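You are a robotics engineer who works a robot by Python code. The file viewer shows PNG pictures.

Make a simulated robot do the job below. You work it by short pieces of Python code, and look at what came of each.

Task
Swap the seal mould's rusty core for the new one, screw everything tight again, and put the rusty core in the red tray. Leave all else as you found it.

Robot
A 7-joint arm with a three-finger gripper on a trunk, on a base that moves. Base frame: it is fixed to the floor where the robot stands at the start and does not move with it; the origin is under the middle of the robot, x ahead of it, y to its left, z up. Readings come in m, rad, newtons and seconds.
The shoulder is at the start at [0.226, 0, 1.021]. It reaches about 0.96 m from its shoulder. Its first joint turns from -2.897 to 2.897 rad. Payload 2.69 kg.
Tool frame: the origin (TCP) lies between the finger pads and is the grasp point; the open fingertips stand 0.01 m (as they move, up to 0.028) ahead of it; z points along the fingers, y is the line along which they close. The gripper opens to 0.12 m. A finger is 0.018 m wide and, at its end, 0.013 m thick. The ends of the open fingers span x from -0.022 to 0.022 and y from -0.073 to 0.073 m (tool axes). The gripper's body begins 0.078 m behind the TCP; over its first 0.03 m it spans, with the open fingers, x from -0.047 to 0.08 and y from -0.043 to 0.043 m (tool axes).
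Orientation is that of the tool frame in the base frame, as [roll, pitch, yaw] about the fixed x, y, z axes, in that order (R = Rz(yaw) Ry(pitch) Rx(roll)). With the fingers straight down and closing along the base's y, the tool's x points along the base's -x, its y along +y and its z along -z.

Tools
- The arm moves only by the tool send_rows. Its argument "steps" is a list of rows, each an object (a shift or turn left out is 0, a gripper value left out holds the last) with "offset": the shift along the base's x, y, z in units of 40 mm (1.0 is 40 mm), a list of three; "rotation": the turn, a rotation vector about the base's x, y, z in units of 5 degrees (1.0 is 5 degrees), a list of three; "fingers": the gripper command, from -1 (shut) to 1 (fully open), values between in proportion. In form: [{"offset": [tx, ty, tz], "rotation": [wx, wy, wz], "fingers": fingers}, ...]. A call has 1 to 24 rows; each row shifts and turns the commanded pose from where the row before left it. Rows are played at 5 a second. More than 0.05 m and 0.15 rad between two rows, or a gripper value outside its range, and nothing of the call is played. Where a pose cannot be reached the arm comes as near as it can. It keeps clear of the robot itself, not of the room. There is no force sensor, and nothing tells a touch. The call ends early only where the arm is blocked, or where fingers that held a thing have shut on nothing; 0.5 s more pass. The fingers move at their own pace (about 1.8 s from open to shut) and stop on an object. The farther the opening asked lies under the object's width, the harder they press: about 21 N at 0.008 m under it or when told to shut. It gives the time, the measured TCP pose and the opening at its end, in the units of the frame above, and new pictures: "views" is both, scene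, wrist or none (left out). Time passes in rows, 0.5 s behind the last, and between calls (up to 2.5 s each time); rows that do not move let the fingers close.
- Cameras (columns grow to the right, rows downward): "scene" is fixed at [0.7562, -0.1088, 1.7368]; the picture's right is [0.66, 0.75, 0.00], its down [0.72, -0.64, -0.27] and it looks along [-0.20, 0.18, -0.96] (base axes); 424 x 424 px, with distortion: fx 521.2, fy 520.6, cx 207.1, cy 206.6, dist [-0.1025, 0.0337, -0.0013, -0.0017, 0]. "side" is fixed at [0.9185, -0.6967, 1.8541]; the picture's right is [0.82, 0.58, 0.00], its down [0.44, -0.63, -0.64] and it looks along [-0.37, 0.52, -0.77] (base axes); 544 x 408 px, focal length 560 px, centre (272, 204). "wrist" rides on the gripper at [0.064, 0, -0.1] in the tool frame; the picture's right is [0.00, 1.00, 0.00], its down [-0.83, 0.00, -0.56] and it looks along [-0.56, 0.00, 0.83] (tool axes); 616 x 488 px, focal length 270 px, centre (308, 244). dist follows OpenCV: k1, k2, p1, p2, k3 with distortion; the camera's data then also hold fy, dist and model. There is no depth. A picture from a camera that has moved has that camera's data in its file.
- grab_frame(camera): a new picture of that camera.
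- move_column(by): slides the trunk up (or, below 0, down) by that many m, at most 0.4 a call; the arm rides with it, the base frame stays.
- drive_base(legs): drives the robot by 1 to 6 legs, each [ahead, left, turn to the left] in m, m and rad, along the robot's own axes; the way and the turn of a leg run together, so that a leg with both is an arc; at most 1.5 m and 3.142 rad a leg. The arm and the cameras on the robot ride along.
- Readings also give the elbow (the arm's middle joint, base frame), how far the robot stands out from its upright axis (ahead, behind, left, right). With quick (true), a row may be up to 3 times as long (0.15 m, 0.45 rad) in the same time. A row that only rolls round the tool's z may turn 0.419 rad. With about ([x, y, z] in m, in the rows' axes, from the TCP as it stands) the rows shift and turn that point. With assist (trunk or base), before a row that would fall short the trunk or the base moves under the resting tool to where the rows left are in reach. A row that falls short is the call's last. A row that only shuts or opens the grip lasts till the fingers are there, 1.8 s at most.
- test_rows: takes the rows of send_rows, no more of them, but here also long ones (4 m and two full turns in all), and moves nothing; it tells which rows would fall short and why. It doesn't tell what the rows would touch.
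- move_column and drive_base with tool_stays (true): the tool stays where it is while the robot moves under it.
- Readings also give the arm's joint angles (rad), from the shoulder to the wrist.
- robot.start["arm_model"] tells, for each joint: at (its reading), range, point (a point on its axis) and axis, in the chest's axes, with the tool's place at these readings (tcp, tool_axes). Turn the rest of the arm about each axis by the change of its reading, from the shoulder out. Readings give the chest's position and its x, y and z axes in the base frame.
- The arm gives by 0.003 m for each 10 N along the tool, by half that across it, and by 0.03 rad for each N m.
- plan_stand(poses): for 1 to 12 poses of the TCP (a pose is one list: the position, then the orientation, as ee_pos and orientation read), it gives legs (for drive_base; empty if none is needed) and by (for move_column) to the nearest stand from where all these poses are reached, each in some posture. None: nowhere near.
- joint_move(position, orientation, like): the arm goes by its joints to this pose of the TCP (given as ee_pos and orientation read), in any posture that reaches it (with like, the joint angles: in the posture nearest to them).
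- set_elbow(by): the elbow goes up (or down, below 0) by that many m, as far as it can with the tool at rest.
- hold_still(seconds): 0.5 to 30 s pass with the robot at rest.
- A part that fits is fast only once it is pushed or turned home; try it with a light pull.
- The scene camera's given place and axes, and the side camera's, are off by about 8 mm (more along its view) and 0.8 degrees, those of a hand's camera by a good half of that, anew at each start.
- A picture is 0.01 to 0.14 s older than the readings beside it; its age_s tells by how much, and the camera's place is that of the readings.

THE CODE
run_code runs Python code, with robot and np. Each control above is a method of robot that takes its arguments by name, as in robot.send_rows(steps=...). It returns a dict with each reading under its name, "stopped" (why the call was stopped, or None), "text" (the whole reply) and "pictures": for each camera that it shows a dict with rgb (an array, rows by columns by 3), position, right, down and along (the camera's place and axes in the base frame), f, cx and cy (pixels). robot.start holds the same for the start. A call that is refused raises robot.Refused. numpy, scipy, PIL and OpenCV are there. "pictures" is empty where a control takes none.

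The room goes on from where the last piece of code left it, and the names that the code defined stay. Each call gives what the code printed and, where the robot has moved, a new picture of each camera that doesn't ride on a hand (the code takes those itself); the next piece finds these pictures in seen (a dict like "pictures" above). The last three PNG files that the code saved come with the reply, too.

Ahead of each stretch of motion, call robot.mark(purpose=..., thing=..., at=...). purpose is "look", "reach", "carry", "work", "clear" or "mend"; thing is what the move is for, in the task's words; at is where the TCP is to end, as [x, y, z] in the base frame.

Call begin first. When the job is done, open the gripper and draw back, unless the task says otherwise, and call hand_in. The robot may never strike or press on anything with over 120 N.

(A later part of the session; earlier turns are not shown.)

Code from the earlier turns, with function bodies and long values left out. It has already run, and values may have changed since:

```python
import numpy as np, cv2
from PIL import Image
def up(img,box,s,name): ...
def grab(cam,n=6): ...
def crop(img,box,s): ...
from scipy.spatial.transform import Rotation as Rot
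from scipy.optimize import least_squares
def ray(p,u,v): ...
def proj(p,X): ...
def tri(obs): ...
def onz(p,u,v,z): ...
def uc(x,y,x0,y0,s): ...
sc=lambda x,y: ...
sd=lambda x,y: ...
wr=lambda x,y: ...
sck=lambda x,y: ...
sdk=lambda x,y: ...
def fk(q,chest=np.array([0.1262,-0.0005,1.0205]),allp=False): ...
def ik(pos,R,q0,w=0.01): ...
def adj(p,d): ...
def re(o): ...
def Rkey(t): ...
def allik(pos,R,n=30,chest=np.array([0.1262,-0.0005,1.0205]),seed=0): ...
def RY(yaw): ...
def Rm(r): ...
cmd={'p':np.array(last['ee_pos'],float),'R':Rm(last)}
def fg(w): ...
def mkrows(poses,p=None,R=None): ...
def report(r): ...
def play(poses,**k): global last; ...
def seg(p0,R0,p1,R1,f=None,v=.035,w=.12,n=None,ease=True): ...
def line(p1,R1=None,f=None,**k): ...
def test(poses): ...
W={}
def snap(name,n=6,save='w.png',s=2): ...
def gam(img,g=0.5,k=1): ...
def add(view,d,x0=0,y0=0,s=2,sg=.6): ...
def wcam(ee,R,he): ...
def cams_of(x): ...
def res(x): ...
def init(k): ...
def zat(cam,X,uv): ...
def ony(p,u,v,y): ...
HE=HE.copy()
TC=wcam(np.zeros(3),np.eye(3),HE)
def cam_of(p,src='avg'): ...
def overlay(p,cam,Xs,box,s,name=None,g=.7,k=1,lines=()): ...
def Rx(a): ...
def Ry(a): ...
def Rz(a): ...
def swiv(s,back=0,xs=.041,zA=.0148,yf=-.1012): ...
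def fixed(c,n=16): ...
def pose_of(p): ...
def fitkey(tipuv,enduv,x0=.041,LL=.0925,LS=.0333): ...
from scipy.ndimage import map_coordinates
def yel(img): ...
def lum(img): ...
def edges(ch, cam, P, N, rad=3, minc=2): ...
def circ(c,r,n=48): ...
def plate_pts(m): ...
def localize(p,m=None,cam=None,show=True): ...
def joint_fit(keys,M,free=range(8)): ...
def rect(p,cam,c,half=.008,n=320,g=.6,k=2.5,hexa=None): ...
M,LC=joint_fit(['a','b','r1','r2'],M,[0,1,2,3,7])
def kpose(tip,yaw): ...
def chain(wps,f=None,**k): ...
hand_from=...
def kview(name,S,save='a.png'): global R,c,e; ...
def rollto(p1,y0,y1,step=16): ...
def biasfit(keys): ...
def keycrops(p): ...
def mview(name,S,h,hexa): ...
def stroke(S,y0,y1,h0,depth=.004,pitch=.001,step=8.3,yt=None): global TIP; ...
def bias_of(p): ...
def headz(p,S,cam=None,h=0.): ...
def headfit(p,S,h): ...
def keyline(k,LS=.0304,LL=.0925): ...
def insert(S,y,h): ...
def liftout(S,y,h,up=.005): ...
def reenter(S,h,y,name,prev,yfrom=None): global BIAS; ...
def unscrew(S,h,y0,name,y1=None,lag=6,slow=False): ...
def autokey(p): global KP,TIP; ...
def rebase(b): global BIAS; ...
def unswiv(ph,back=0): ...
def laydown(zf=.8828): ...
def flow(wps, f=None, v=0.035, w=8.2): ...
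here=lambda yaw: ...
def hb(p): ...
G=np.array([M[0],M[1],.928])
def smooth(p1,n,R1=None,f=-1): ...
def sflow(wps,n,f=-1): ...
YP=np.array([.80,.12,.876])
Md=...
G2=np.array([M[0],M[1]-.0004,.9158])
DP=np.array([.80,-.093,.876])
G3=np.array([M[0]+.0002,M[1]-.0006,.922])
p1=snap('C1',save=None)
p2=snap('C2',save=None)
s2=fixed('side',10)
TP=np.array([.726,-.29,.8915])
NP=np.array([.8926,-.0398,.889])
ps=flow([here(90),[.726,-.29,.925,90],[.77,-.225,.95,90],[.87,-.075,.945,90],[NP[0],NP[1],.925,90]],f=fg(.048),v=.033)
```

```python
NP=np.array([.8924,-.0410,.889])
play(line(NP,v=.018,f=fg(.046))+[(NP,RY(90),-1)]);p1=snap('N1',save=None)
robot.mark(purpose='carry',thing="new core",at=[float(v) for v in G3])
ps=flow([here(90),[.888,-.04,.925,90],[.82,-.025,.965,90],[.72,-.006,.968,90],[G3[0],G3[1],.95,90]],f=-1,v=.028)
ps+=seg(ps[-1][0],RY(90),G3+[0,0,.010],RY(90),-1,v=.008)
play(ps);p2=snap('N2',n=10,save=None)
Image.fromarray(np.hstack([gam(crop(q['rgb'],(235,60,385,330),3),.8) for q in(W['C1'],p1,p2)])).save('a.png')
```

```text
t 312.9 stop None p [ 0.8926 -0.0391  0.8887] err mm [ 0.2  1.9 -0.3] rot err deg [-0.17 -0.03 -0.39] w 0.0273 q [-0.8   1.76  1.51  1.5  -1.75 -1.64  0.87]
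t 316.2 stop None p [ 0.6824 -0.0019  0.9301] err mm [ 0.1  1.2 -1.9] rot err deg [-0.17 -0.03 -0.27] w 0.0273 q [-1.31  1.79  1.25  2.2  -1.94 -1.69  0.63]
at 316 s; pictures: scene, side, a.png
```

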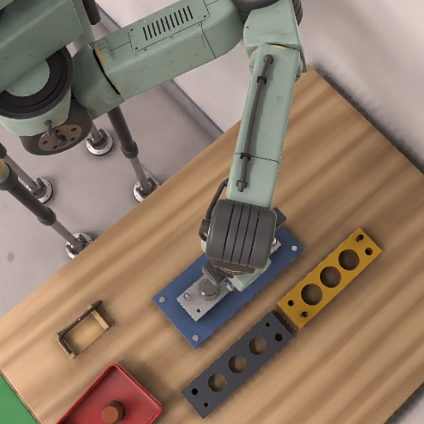

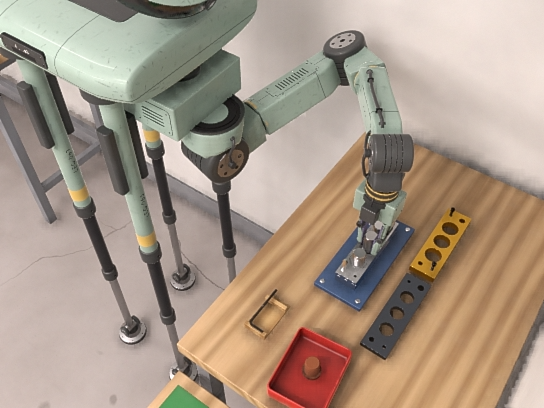

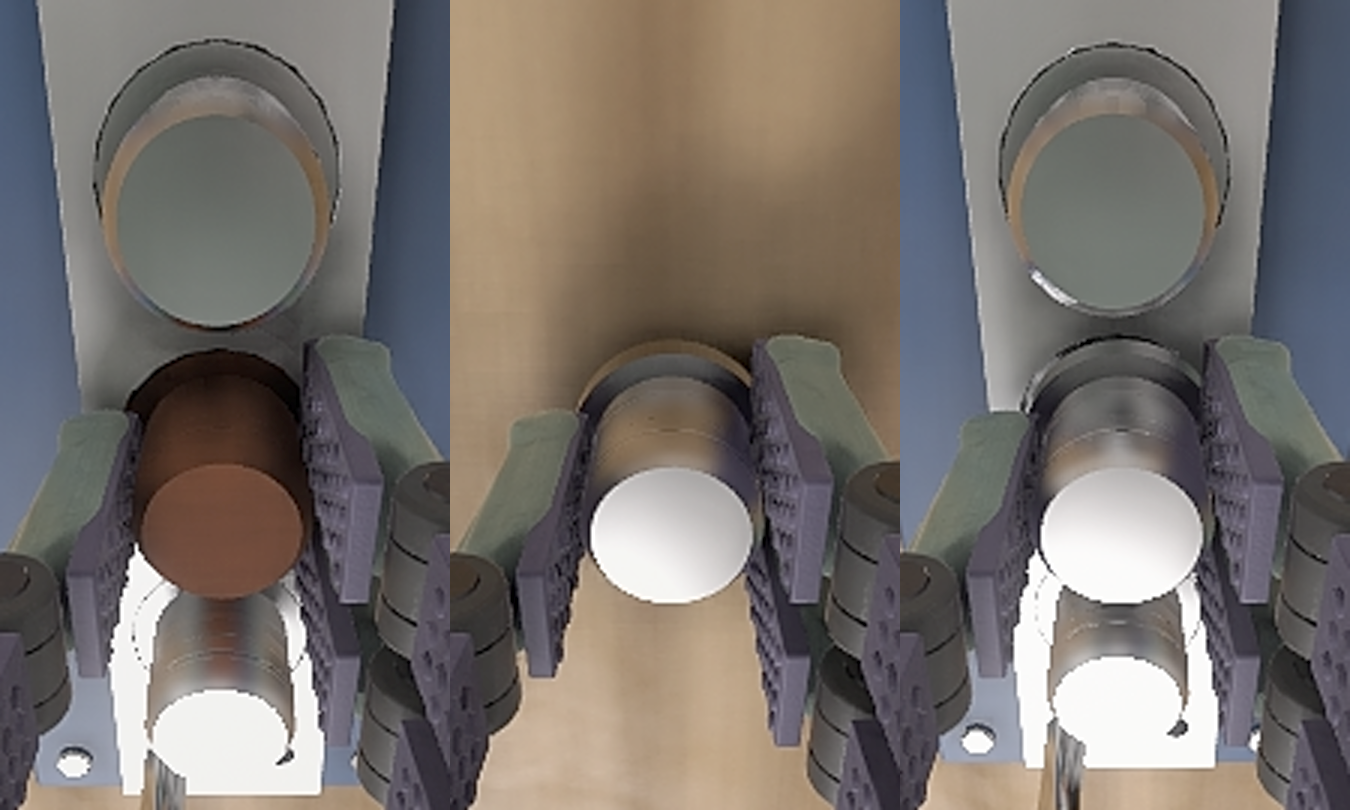

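```python
def hp(img):
    l=np.log(img.astype(float).mean(2)+10);return cv2.GaussianBlur(l,(0,0),1.0)-cv2.GaussianBlur(l,(0,0),3)
def band(P,N,w=.0015):return np.vstack([P+N*s for s in np.linspace(-w,w,7)])
def ln(x0,y0,x1,y1,z,n=40):
    t=np.linspace(0,1,n)[:,None];P=M[:3]+np.array([x0,y0,z])*(1-t)+np.array([x1,y1,z])*t;d=np.array([y1-y0,x0-x1,0.]);return P,np.tile(d/np.linalg.norm(d),(n,1))
def relloc(pa,ca,pb,P):
    A=hp(pa['rgb']);B=hp(pb['rgb']);ua=proj(ca,P);c0=cam_of(pb);ub=proj(c0,P)
    ok=(ua.min(1)>4)&(ub.min(1)>4)&(ua[:,1]<395)&(ub[:,1]<395);P=P[ok];va=map_coordinates(A,ua[ok].T[::-1],order=1);best=None
    for dx in(-.001,0,.001):
      for dy in(-.001,0,.001):
        r=least_squares(lambda d:np.r_[(map_coordinates(B,proj(adj(c0,d),P).T[::-1],order=1)-va)/.04,d/([.001]*3+[.002]*3)],[dx,dy,0,0,0,0],x_scale=.001,loss='soft_l1')
        if best is None or r.cost<best.cost:best=r
    print('rel',best.x,'rms',np.std(best.fun[:-6])*.04,'of',np.std(va));return adj(c0,best.x)
cC1=cam_of(W['C1'])
print(onz(cC1,*uc(60,200,235,60,3),.8892)-M[:3],onz(cC1,*uc(374,200,235,60,3),.8892)-M[:3],onz(cC1,*uc(217,40,235,60,3),.8892)-M[:3])
Pc,Nc=circ(M[:3]+[0,.044,-.028],.018,96);k=Nc[:,1]>0
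PP=np.vstack([band(Pc[k],Nc[k]),band(*ln(-.0235,.03,-.0235,.085,-.028)),band(*ln(.0235,.03,.0235,.085,-.028)),band(*circ(M[:3]+[-.014,.08,-.028],.003,24)),band(*ln(-.054,.03,-.054,.09,-.058)),band(*ln(.054,.03,.054,.09,-.058))])
cN2=relloc(W['C1'],cC1,W['N2'],PP)
e1_,R1_=hand_from(cC1);e2_,R2_=hand_from(cN2);t=np.array([0,0,.038]);dl=e2_+R2_@t-e1_-R1_@t;print(dl*1e3)
def discfit(p,z,ch,c0=(0,.0005)):
    x=np.r_[c0,.0122];N=circ([0,0,0],1,72)[1]
    for rad in(4,2):
        E,n,ok=edges(ch,TC,np.r_[x[:2],z]+x[2]*N,N,rad,2)
        x=least_squares(lambda x:((proj(TC,(np.r_[x[:2],z]+x[2]*N)[ok])-E[ok])*n[ok]).sum(1)/.3,x,loss='cauchy',x_scale=.001).x
    return x*1e3
print(discfit(W['C2'],.0048,lum(W['C2']['rgb'])),discfit(W['C1'],.0048,lum(W['C1']['rgb'])),discfit(W['N1'],.0048,lum(W['N1']['rgb'])))
Image.fromarray(np.hstack([gam(crop(q['rgb'],(272,165,346,270),9),.7) for q in(W['C2'],W['N1'])])).save('a.png')
```

```text
[-0.0233  0.0422 -0.028 ] [ 0.0244  0.042  -0.028 ] [ 0.0007  0.0627 -0.028 ]
rel [ 0.0005 -0.     -0.0012 -0.0003 -0.0015  0.0011] rms 0.0332809962946221 of 0.11449231323089323
[0.4669 0.7803 9.6028]
[-0.624   0.3325 12.1839] [-0.6172  0.3448 12.1876] [-1.3751  0.2654 12.382 ]
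at 316 s; pictures: a.png
```

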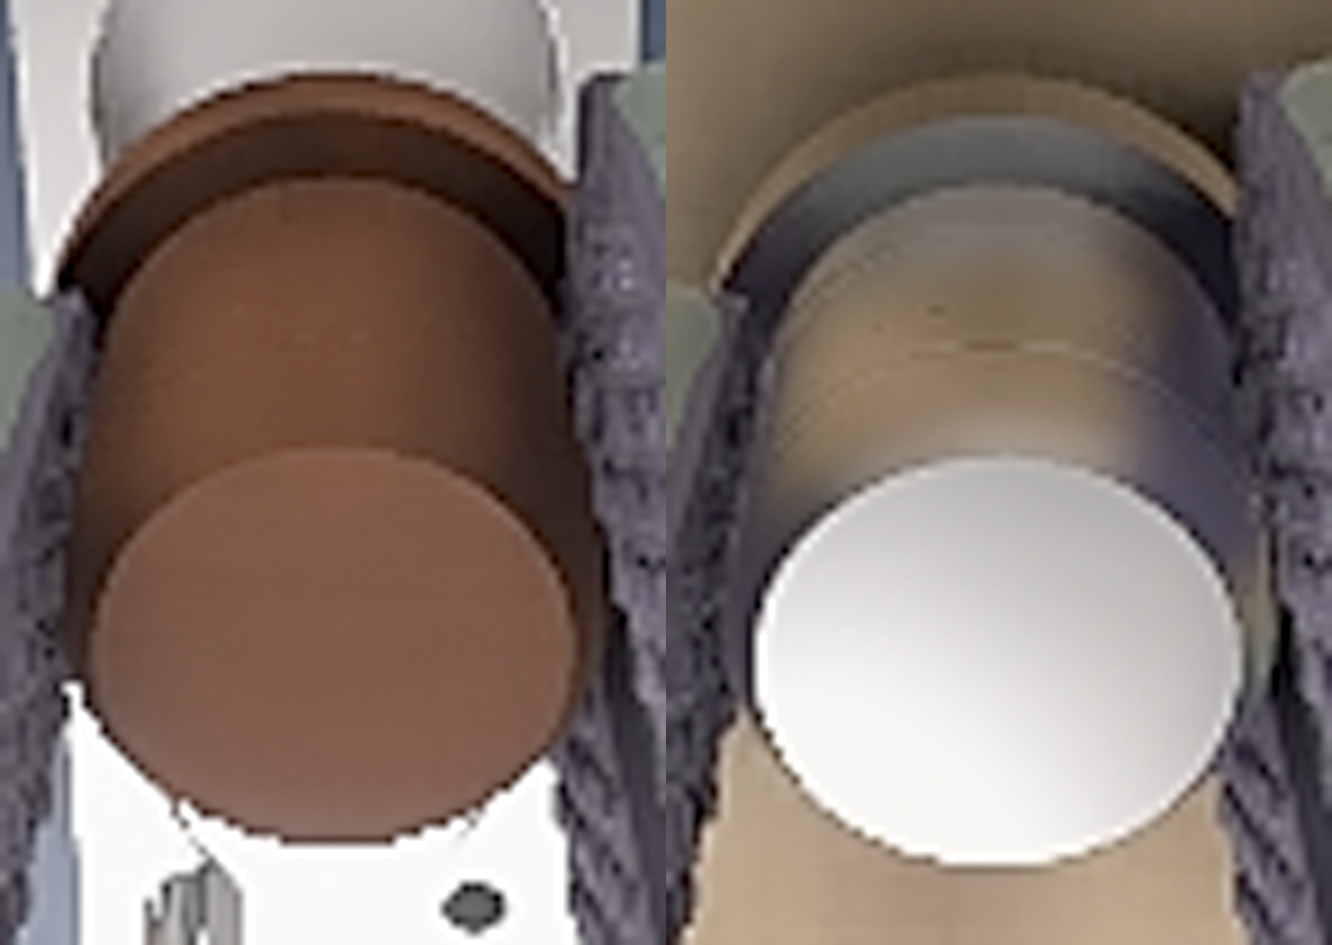

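```python
p0=cmd['p']+[-.0006,-.00065,0]
play([(p0+[0,0,-z],RY(90),-1) for z in(.001,.003,.005,.007,.009,.0105,.0115)])
p2=snap('N3',n=10,save=None)
e2_,R2_=hand_from(relloc(W['C1'],cC1,p2,PP));print((e2_+R2_@t-e1_-R1_@t)*1e3,discfit(p2,.0048,lum(p2['rgb'])),discfit(W['N2'],.0048,lum(W['N2']['rgb'])))
Image.fromarray(np.hstack([gam(crop(q['rgb'],(250,150,370,290),6),.7) for q in(W['C1'],p2)])).save('a.png')
```

```text
t 317.9 stop None p [ 0.6818 -0.0023  0.9202] err mm [ 0.1  1.5 -0.3] rot err deg [-0.17 -0.03 -0.39] w 0.0273 q [-1.31  1.78  1.27  2.22 -1.92 -1.67  0.62]
rel [ 0.0005 -0.0004 -0.0006 -0.0004  0.0001  0.0016] rms 0.02705604194300253 of 0.11486812634786131
[-0.1817 -0.4268 -1.211 ] [-1.4165  0.2916 12.3959] [-1.4069  0.2972 12.3919]
at 318 s; pictures: scene, side, a.png
```

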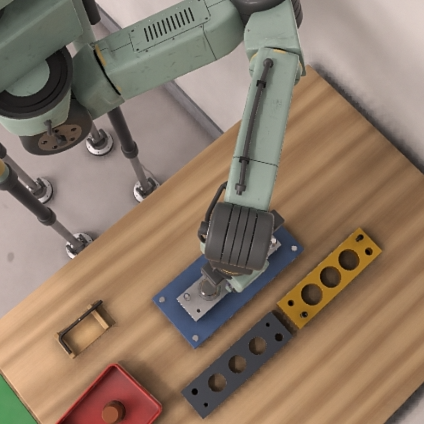

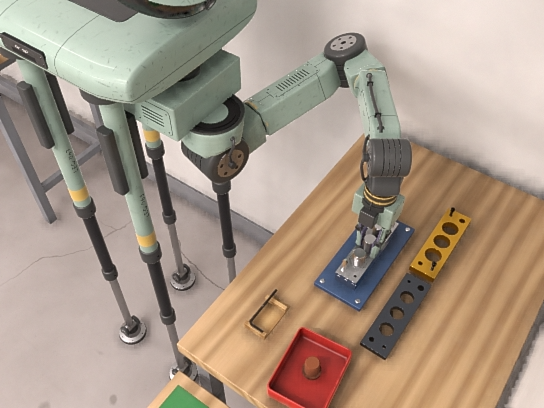

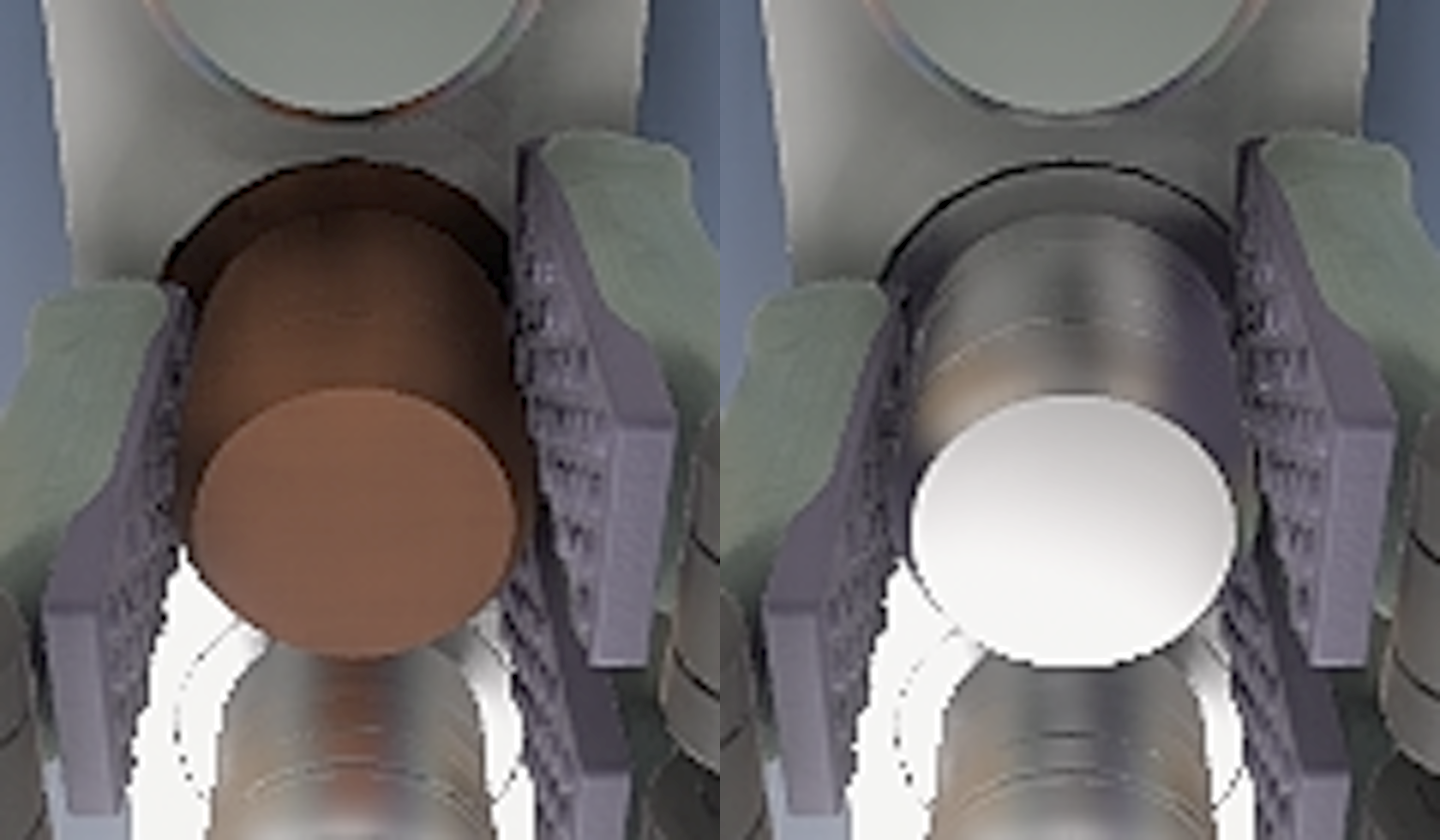

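```python
robot.mark(purpose='clear',thing="new core",at=[.682,-.003,.958])
play([(cmd['p'].copy(),RY(90),fg(.05))])
DG=DP-[0,0,.0003]
robot.mark(purpose='reach',thing="seal mould's dark plate",at=[float(v) for v in DG])
ps=flow([here(90),list(cmd['p'][:2])+[.952,90],[.72,-.035,.968,90],[.785,-.083,.95,90],[.80,-.093,.91,90]],f=fg(.074),v=.028)
play(ps);p=snap('D6',save=None)
Mt=Md.copy();Mt[:3]=[.80,-.0925,.8617]
overlay(p,cam_of(p),plate_pts(Mt)[0],(0,0,616,400),2,'a.png',g=.8)
s2=fixed('side',10);Image.fromarray(gam(crop(s2['rgb'],(320,205,420,305),8),.7)).save('b.png')
```

```text
t 318.6 stop None p [ 0.6817 -0.0024  0.9202] err mm [-0.   1.4 -0.3] rot err deg [-0.17 -0.03 -0.39] w 0.0496 q [-1.31  1.78  1.27  2.22 -1.92 -1.67  0.62]
t 320.9 stop None p [ 0.7982 -0.0928  0.9098] err mm [-1.8  0.2 -0.2] rot err deg [-0.06  0.09 -0.39] w 0.0737 q [-0.89  1.83  1.44  1.84 -1.86 -1.62  0.6 ]
at 321 s; pictures: scene, side, a.png, b.png
```

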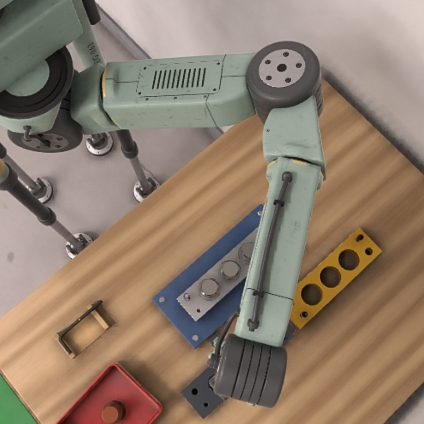

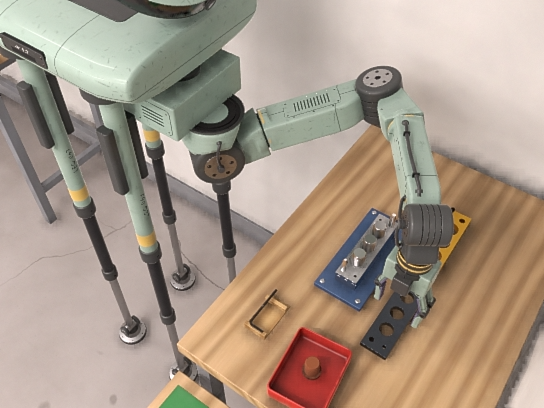

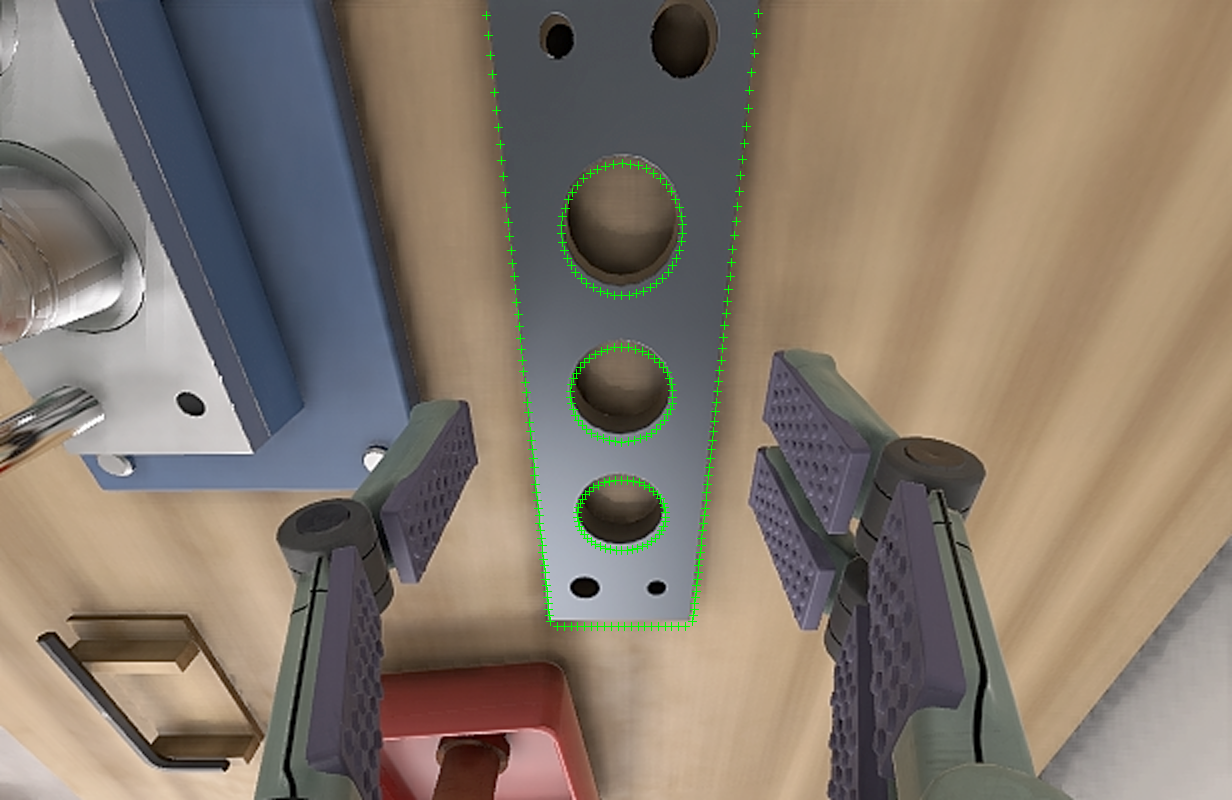

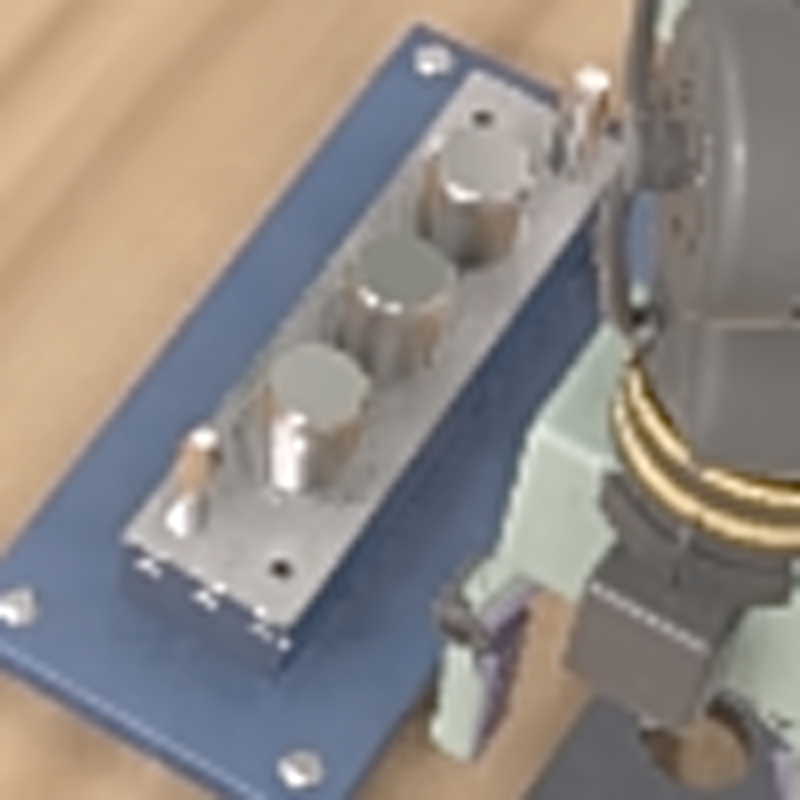

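```python
DG=np.array([.8005,-.0922,.8759])
play(line(DG,v=.018,f=fg(.074))+[(DG,RY(90),-1)]);p1=snap('D7',save=None)
robot.mark(purpose='carry',thing="seal mould's dark plate",at=[float(v) for v in G2])
ps=sflow([here(90),[.8005,-.0922,.91,90],[.793,-.088,.945,90],[.75,-.055,.967,90],[G2[0],G2[1],.963,90]],22)
play(ps);p2=snap('D8',n=10,save=None)
Image.fromarray(np.hstack([gam(crop(q['rgb'],(190,0,430,370),3),.7) for q in(W['D3'],p2)])).save('a.png')
```

```text
t 323.0 stop None p [ 0.7997 -0.0927  0.8773] err mm [-0.8 -0.5  1.4] rot err deg [-0.   -0.03 -0.39] w 0.0558 q [-0.89  1.79  1.5   1.87 -1.8  -1.58  0.59]
t 327.8 stop None p [ 0.6812 -0.0013  0.9625] err mm [-0.9  1.6 -0.5] rot err deg [-0.   -0.03 -0.45] w 0.0558 q [-1.31  1.83  1.19  2.16 -2.   -1.73  0.64]
at 328 s; pictures: scene, side, a.png
```

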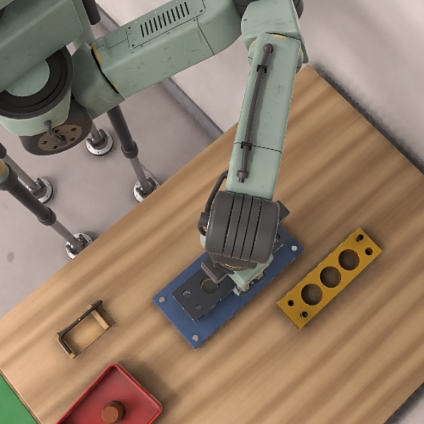

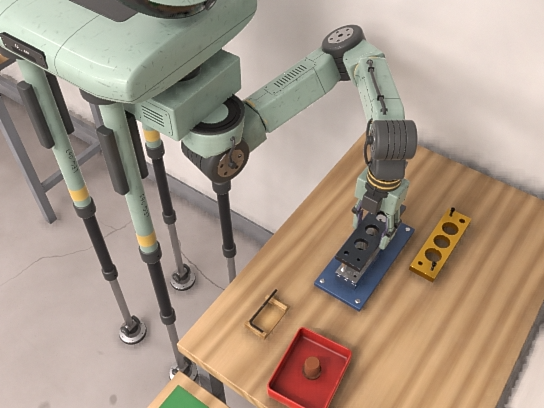

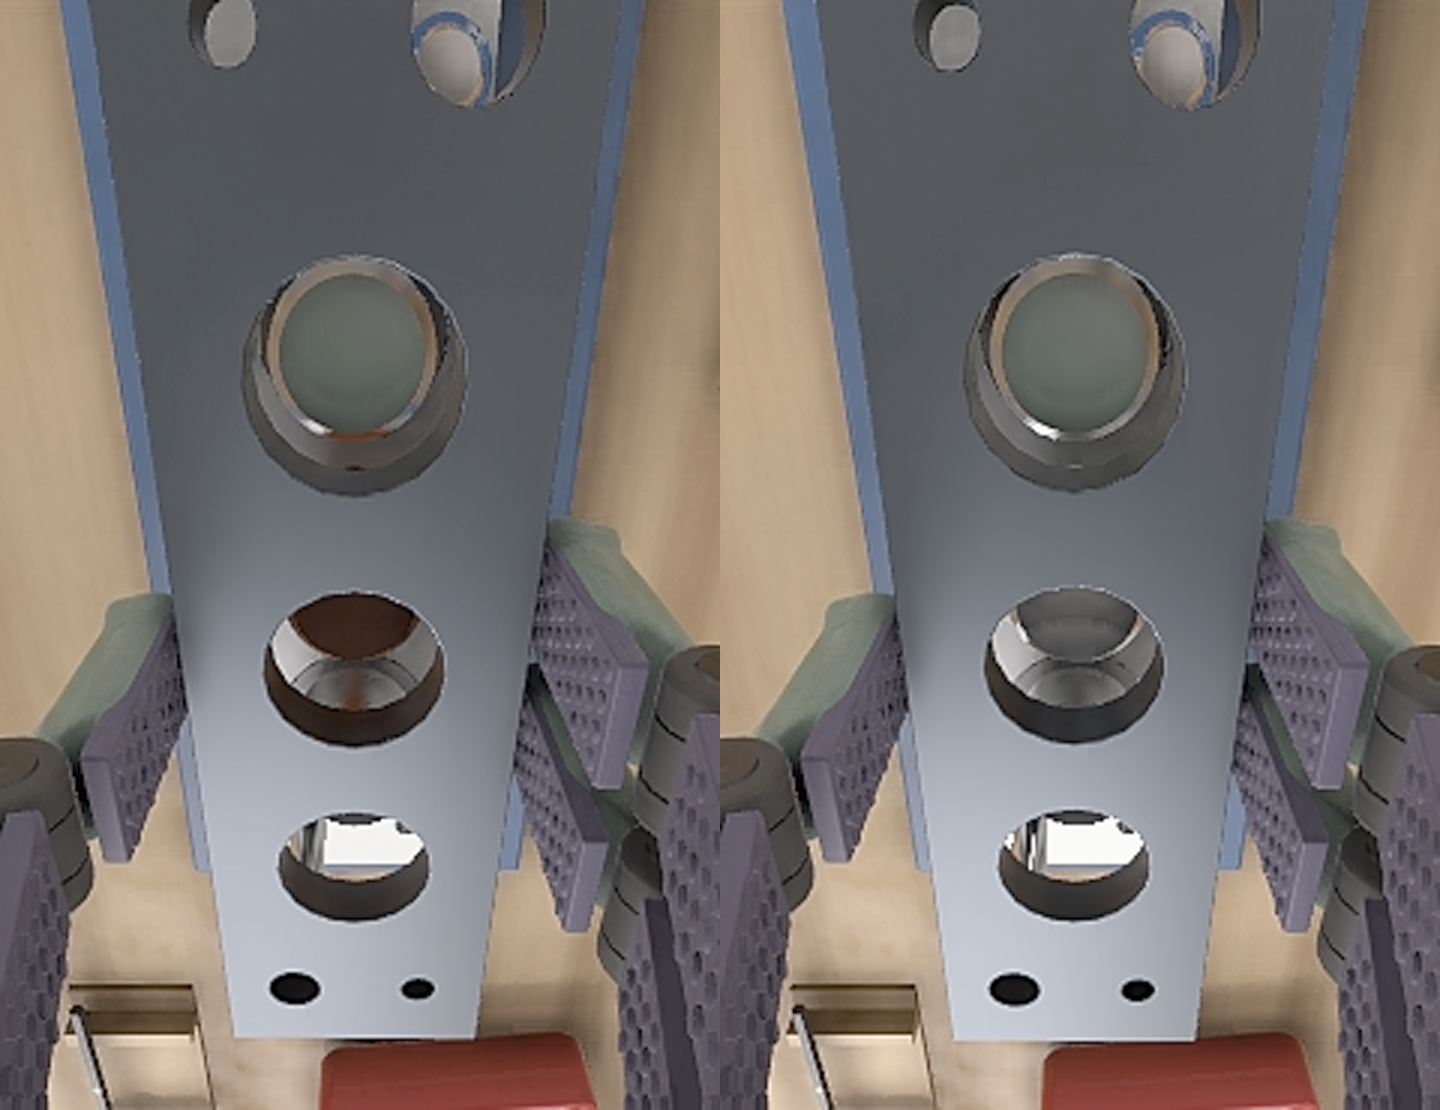

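```python
def inhand(pa,pb,ztop,r):
    m=np.array([0,0,0,0,.028,.098,.044,r]);P,N=plate_pts(m);k=np.ones(len(P),bool);k[:160]=(P[:160,1]>.02)|(P[:160,1]<-.06)
    Q=band(P[k],N[k],.001);Q=np.stack([Q[:,1],Q[:,0],0*Q[:,2]],1);c=np.array([0,0,ztop])
    A=hp(pa['rgb']);B=hp(pb['rgb']);ua=proj(TC,Q+c);ok=ua.min(1)>4;Q=Q[ok];va=map_coordinates(A,ua[ok].T[::-1],order=1)
    r=least_squares(lambda d:np.r_[(map_coordinates(B,proj(TC,Rot.from_rotvec(d[3:]).apply(Q)+c+d[:3]).T[::-1],order=1)-va)/.04,d/([.003]*3+[.02]*3)],np.zeros(6),x_scale=.001,loss='soft_l1')
    print('in hand: mm',r.x[:3]*1e3,'deg',np.degrees(r.x[3:]));return r.x
d=inhand(W['D1'],W['D8'],.0146,.0148);d=inhand(W['D3'],W['D8'],.0146,.0148)
Rn=RY(90)@Rot.from_rotvec(-d[3:]*[0,1,1]).as_matrix()
g=G2+[.0004,0,0]-RY(90)@d[:3];print(g)
if np.degrees(abs(d[3:]).max())<1.5 and abs(d[:3]).max()<.002:
    play([(g+[0,0,z],Rn,-1) for z in(.045,.042,.039,.036,.033,.030,.027,.024,.021,.018)])
    p2=snap('D9',n=6,save=None);inhand(W['D8'],p2,.0146,.0148)
    Image.fromarray(gam(crop(p2['rgb'],(190,0,430,370),3),.7)).save('a.png')
```

```text
in hand: mm [-0.6801 -0.0968 -3.225 ] deg [-5.0137 -3.2752 -0.0452]
in hand: mm [0.0953 0.0456 1.1044] deg [ 0.1986 -1.1405  0.0722]
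[ 0.6825 -0.003   0.9169]
t 330.2 stop None p [ 0.6824 -0.0037  0.9346] err mm [-0.1 -0.7 -0.3] rot err deg [-0.4  -0.26 -0.47] w 0.0558 q [-1.31  1.81  1.25  2.2  -1.95 -1.69  0.62]
in hand: mm [ 0.0193  0.1184 -0.5901] deg [-0.6995  0.3732  0.1765]
at 330 s; pictures: scene, side, a.png
```

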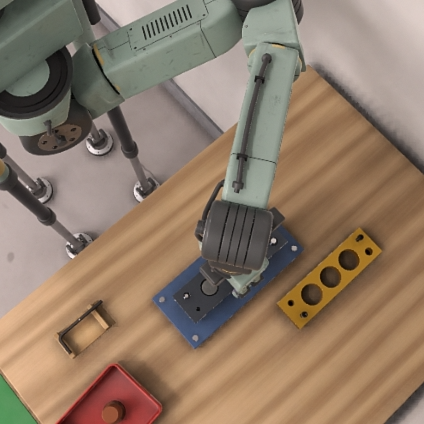

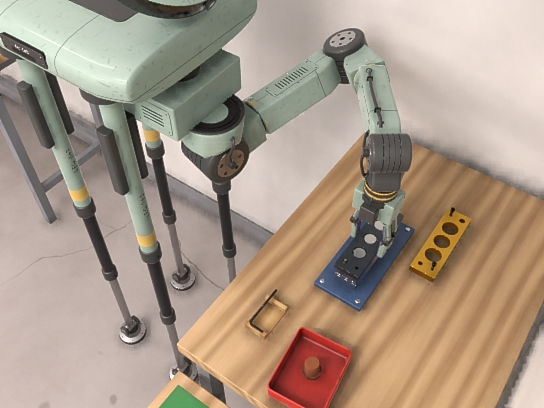

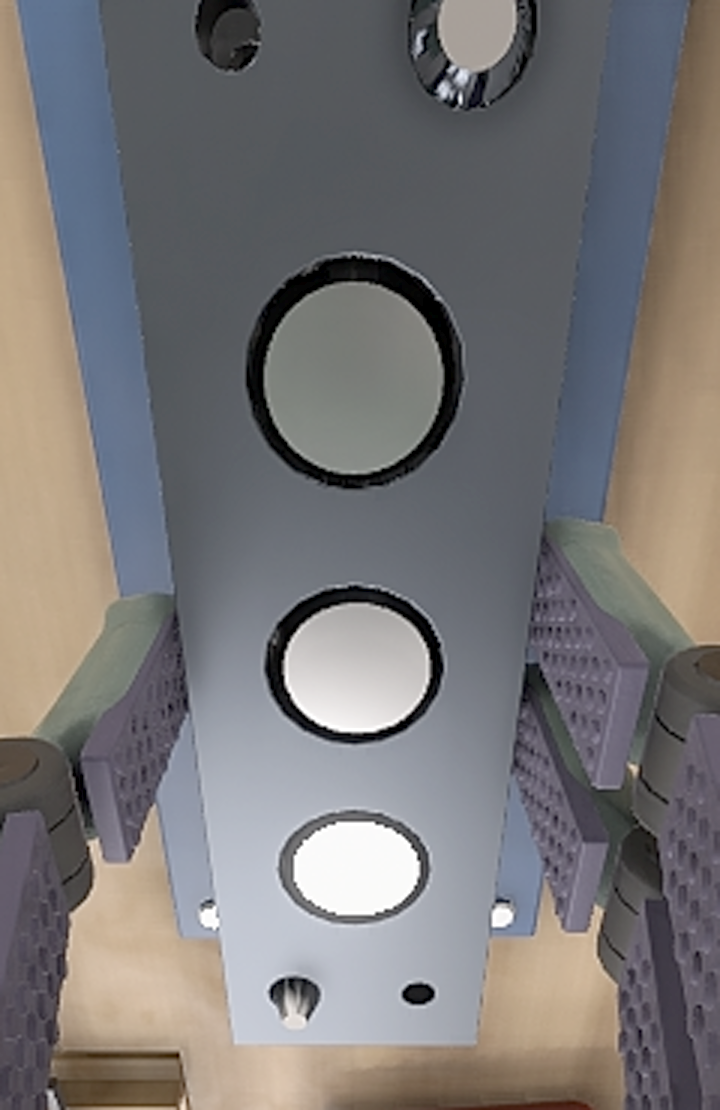

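```python
play([(g+[0,0,z],Rn,-1) for z in(.015,.011,.007,.004,.001,-.001,-.003)])
p2=snap('D10',n=6,save=None)
Image.fromarray(np.hstack([gam(crop(q['rgb'],(190,0,430,380),3),.7) for q in(W['D1'],p2)])).save('a.png')
```

```text
t 331.7 stop None p [ 0.6819 -0.0023  0.9177] err mm [-0.6  0.7  3.8] rot err deg [-0.4  -0.15 -0.41] w 0.0558 q [-1.31  1.79  1.28  2.22 -1.91 -1.67  0.61]
at 332 s; pictures: scene, side, a.png
```

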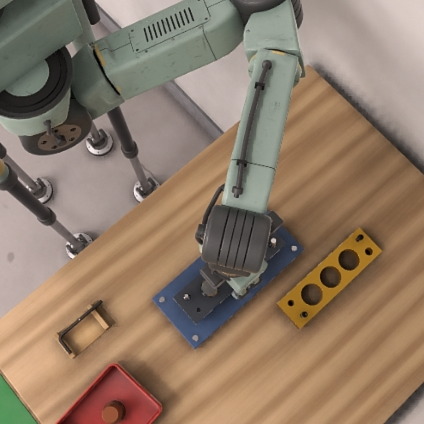

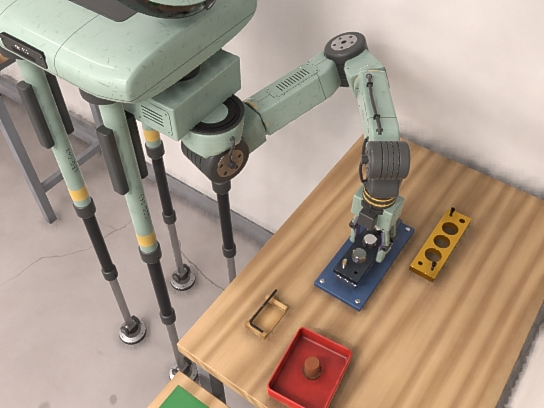

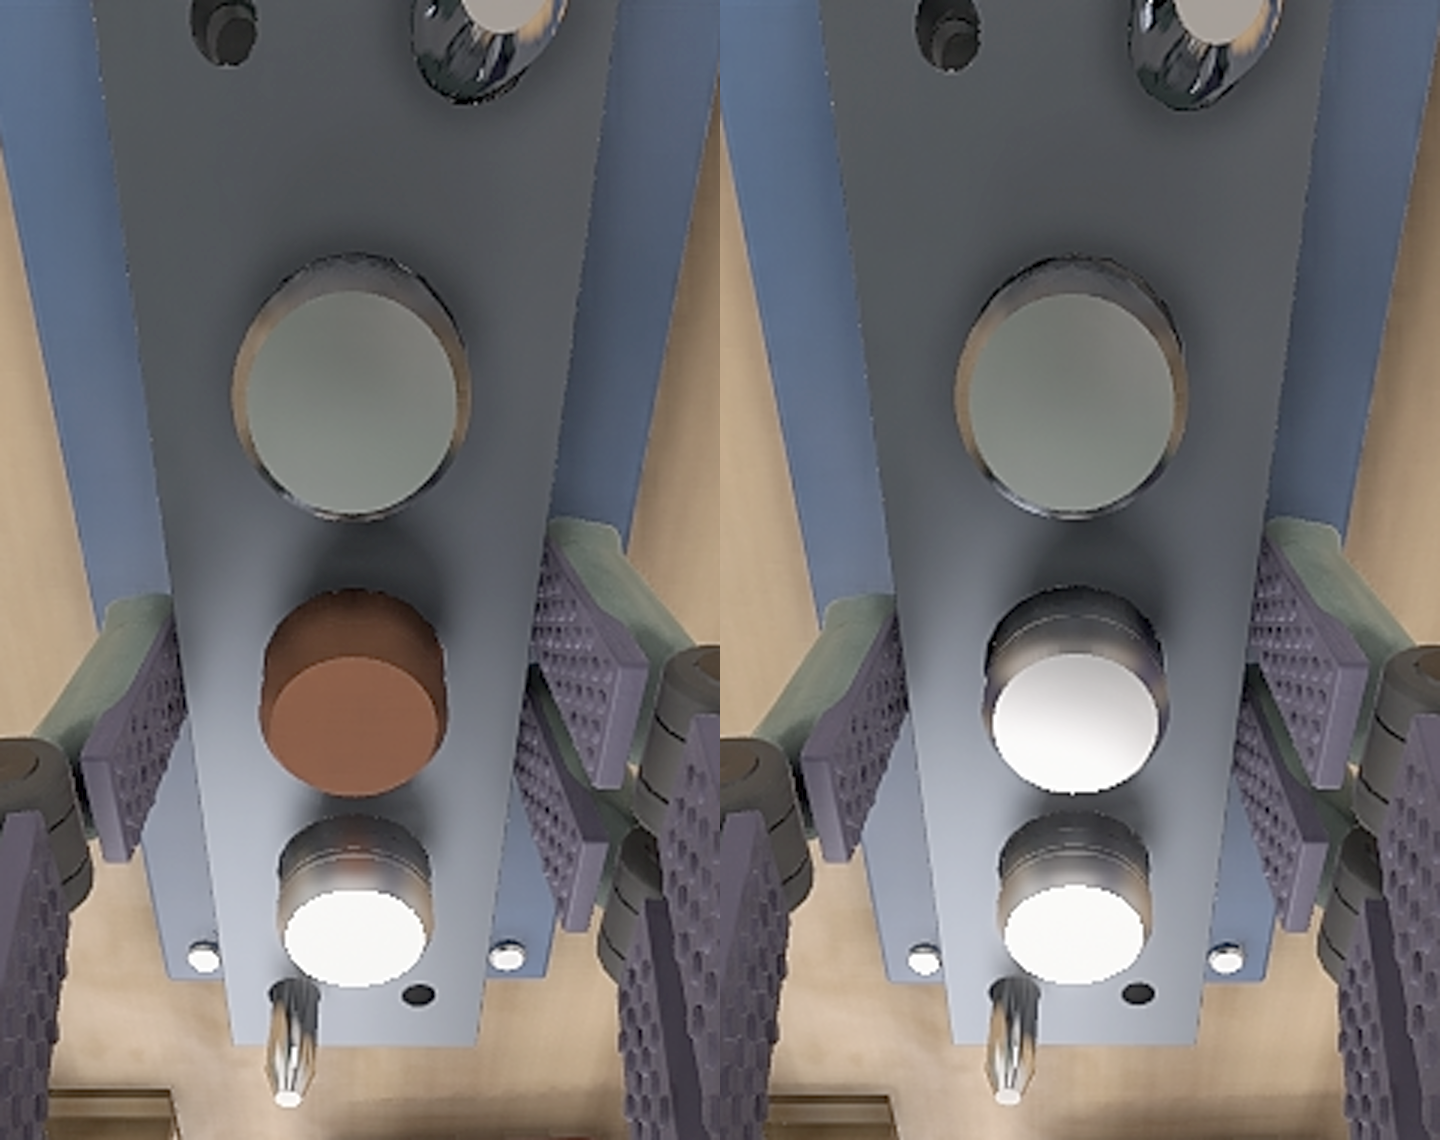

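```python
robot.mark(purpose='clear',thing="seal mould's dark plate",at=[.682,-.003,.955])
play([(cmd['p']+[0,0,.001],Rn,fg(.074))])
robot.mark(purpose='reach',thing="seal mould's yellow plate",at=[float(v) for v in YP])
ps=flow([here(90),list(cmd['p'][:2])+[.952,90],[.72,.04,.97,90],[.785,.105,.95,90],[.80,.12,.912,90]],f=fg(.074),v=.028)
play(ps);p=snap('Y0',save=None)
def platefit(p,m0,cam=None,tilt=False):
    cam=cam_of(p) if cam is None else cam;ch=yel(p['rgb']);x=np.zeros(6);P,N=plate_pts(m0)
    pp=lambda x:Rot.from_rotvec(x[3:]).apply(P-m0[:3])+m0[:3]+x[:3]
    for rad in(6,3,2):
        E,n,ok=edges(ch,cam,pp(x),N,rad,8)
        x=least_squares(lambda x:np.r_[((proj(cam,pp(x)[ok])-E[ok])*n[ok]).sum(1)/.4,x[3:5]/(.02 if tilt else .002)],x,loss='cauchy',x_scale=.001).x
    print('plate',m0[:3]+x[:3],'deg',np.degrees(x[3:]).round(2));return m0[:3]+x[:3],x[3:]
Mt=M.copy();Mt[:3]=[.80,.121,.8657];c_,rv=platefit(p,Mt);e,R=pose_of(p);print(e,cmd['p'])
Mt[:3]=c_;overlay(p,cam_of(p),plate_pts(Mt)[0],(0,0,616,400),2,'a.png',g=.8);
```

```text
t 332.5 stop None p [ 0.6836 -0.0024  0.9151] err mm [1.1 0.6 0.2] rot err deg [-0.34 -0.15 -0.41] w 0.0742 q [-1.31  1.79  1.3   2.22 -1.9  -1.66  0.62]
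t 334.9 stop None p [0.7995 0.1213 0.9094] err mm [-0.5  1.3 -2.6] rot err deg [ 0.23 -0.15 -0.28] w 0.0736 q [-1.24  1.73  1.39  1.72 -1.76 -1.72  1.07]
plate [0.8006 0.1206 0.8644] deg [-0.12  0.02 -0.28]
[0.8002 0.1208 0.9098] [0.8   0.12  0.912]
at 335 s; pictures: scene, side, a.png
```

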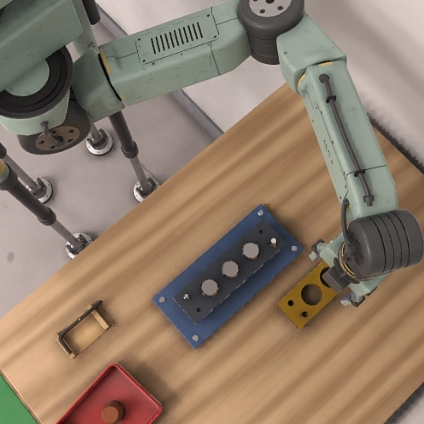

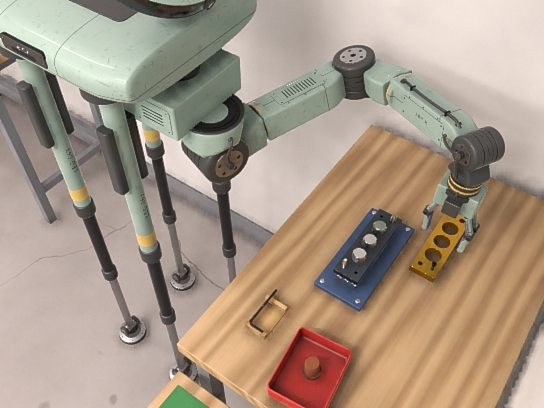

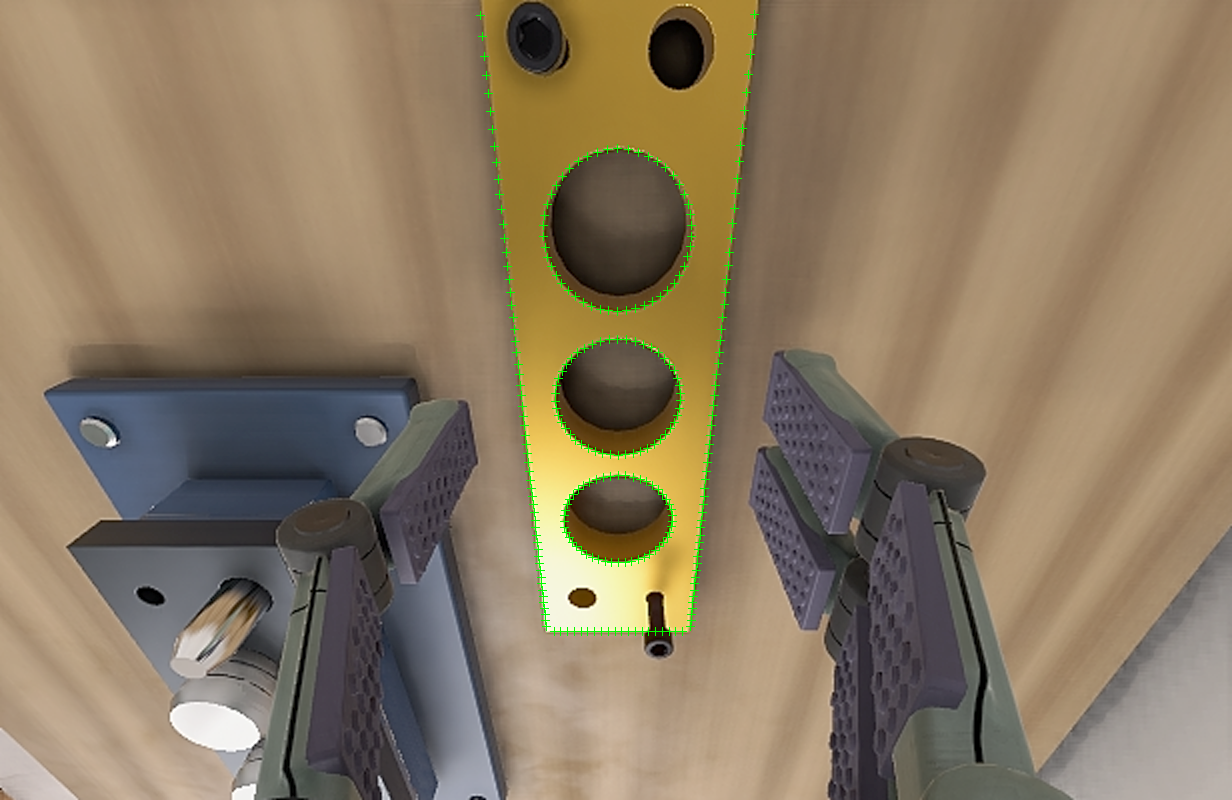

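```python
rebase(np.array([0,0,-.0017]))
YG=cmd['p']+[.0004,.0002,-.0346]
play(line(YG,v=.018,f=fg(.074))+[(YG,RY(90),-1)]);p1=snap('Y1',save=None)
robot.mark(purpose='carry',thing="seal mould's yellow plate",at=[float(v) for v in G])
ps=sflow([here(90),list(YG[:2])+[.915,90],[.793,.11,.96,90],[.75,.06,.988,90],[G[0],G[1],.984,90]],24)
play(ps);p2=snap('Y2',n=10,save=None)
def yhand(p):
    cam=wcam(np.zeros(3),RY(90),HE);m=M.copy();m[:4]=[0,0,-.0108,0];return platefit(p,m,cam,True)
for k in('P3','P5','Y1','Y2'):yh=yhand(W[k])
Image.fromarray(np.hstack([gam(crop(q['rgb'],(190,0,430,370),3),.7) for q in(W['P5'],p2)])).save('a.png')
```

```text
t 337.1 stop None p [0.7994 0.1206 0.8776] err mm [-1.   0.4  1.9] rot err deg [ 0.23 -0.15 -0.28] w 0.0558 q [-1.25  1.68  1.43  1.75 -1.7  -1.69  1.06]
t 342.1 stop None p [ 0.6822 -0.0021  0.9864] err mm [0.1 0.4 2.4] rot err deg [ 0.23 -0.15 -0.28] w 0.0558 q [-1.3   1.87  1.15  2.12 -2.05 -1.75  0.65]
plate [-0.     -0.0004 -0.0108] deg [ 0.14  0.17 -0.04]
plate [ 0.     -0.0003 -0.0108] deg [ 0.2   0.22 -0.  ]
plate [-0.0001  0.     -0.0122] deg [-0.13  0.23 -0.1 ]
plate [-0.0001 -0.     -0.0123] deg [-0.21 -0.35 -0.09]
at 342 s; pictures: scene, side, a.png
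```

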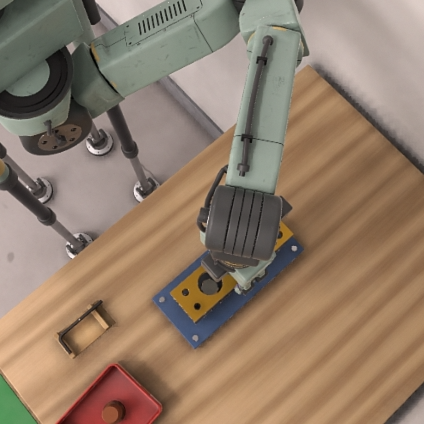

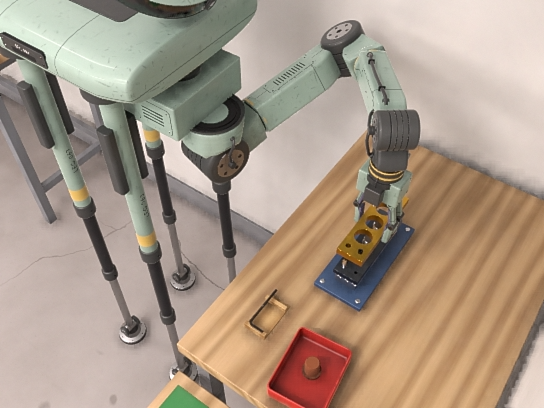

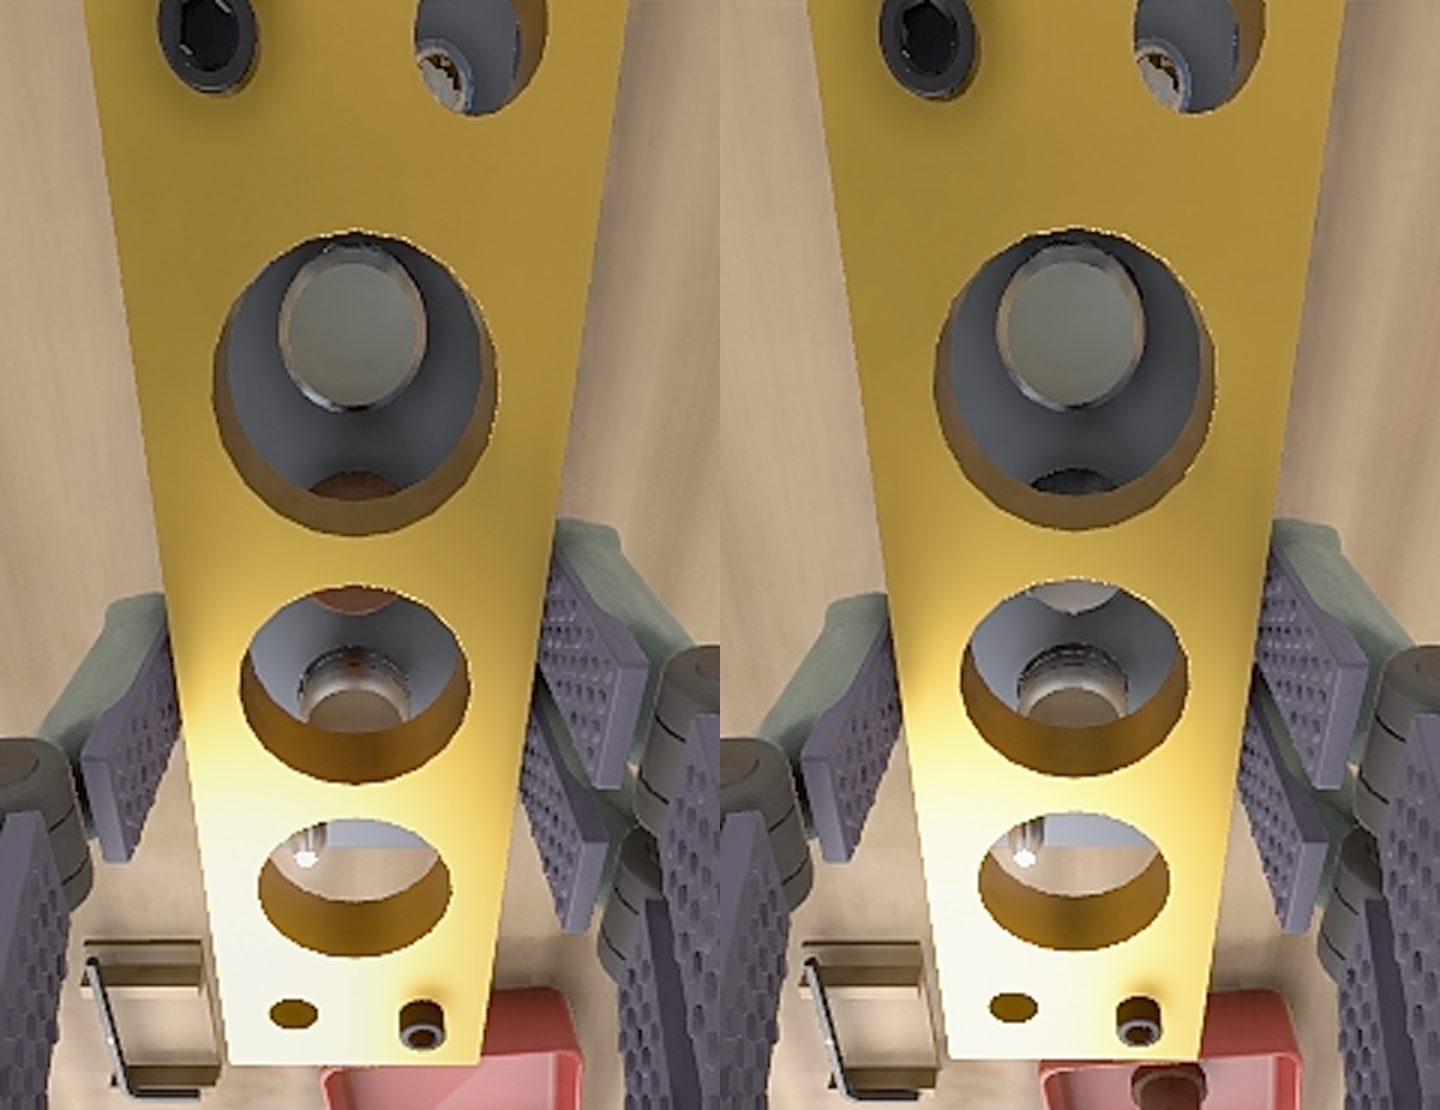

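```python
rebase(np.array([0,0,.0018]))
g=np.array([G[0]-.0002,G[1]-.0004,.9295]);Rn=Ry(.4)@Rx(.15)@RY(90)
play([(g+[0,0,z],Rn,-1) for z in(.053,.047,.040,.034,.029,.025,.022,.019,.017,.015,.013,.010)])
p2=snap('Y3',n=6,save=None);yhand(p2)
Image.fromarray(np.hstack([gam(crop(p2['rgb'],(190,0,430,370),3),.7),gam(crop(fixed('side',8)['rgb'],(325,195,405,306),10),.7)])).save('a.png')
```

```text
t 345.0 stop None p [ 0.6828 -0.0025  0.939 ] err mm [ 0.9  0.4 -0.5] rot err deg [ 0.08 -0.43 -0.16] w 0.0558 q [-1.31  1.82  1.24  2.19 -1.96 -1.69  0.63]
plate [-0.0001 -0.0001 -0.0125] deg [ 0.13 -0.09 -0.05]
at 345 s; pictures: scene, side, a.png
```

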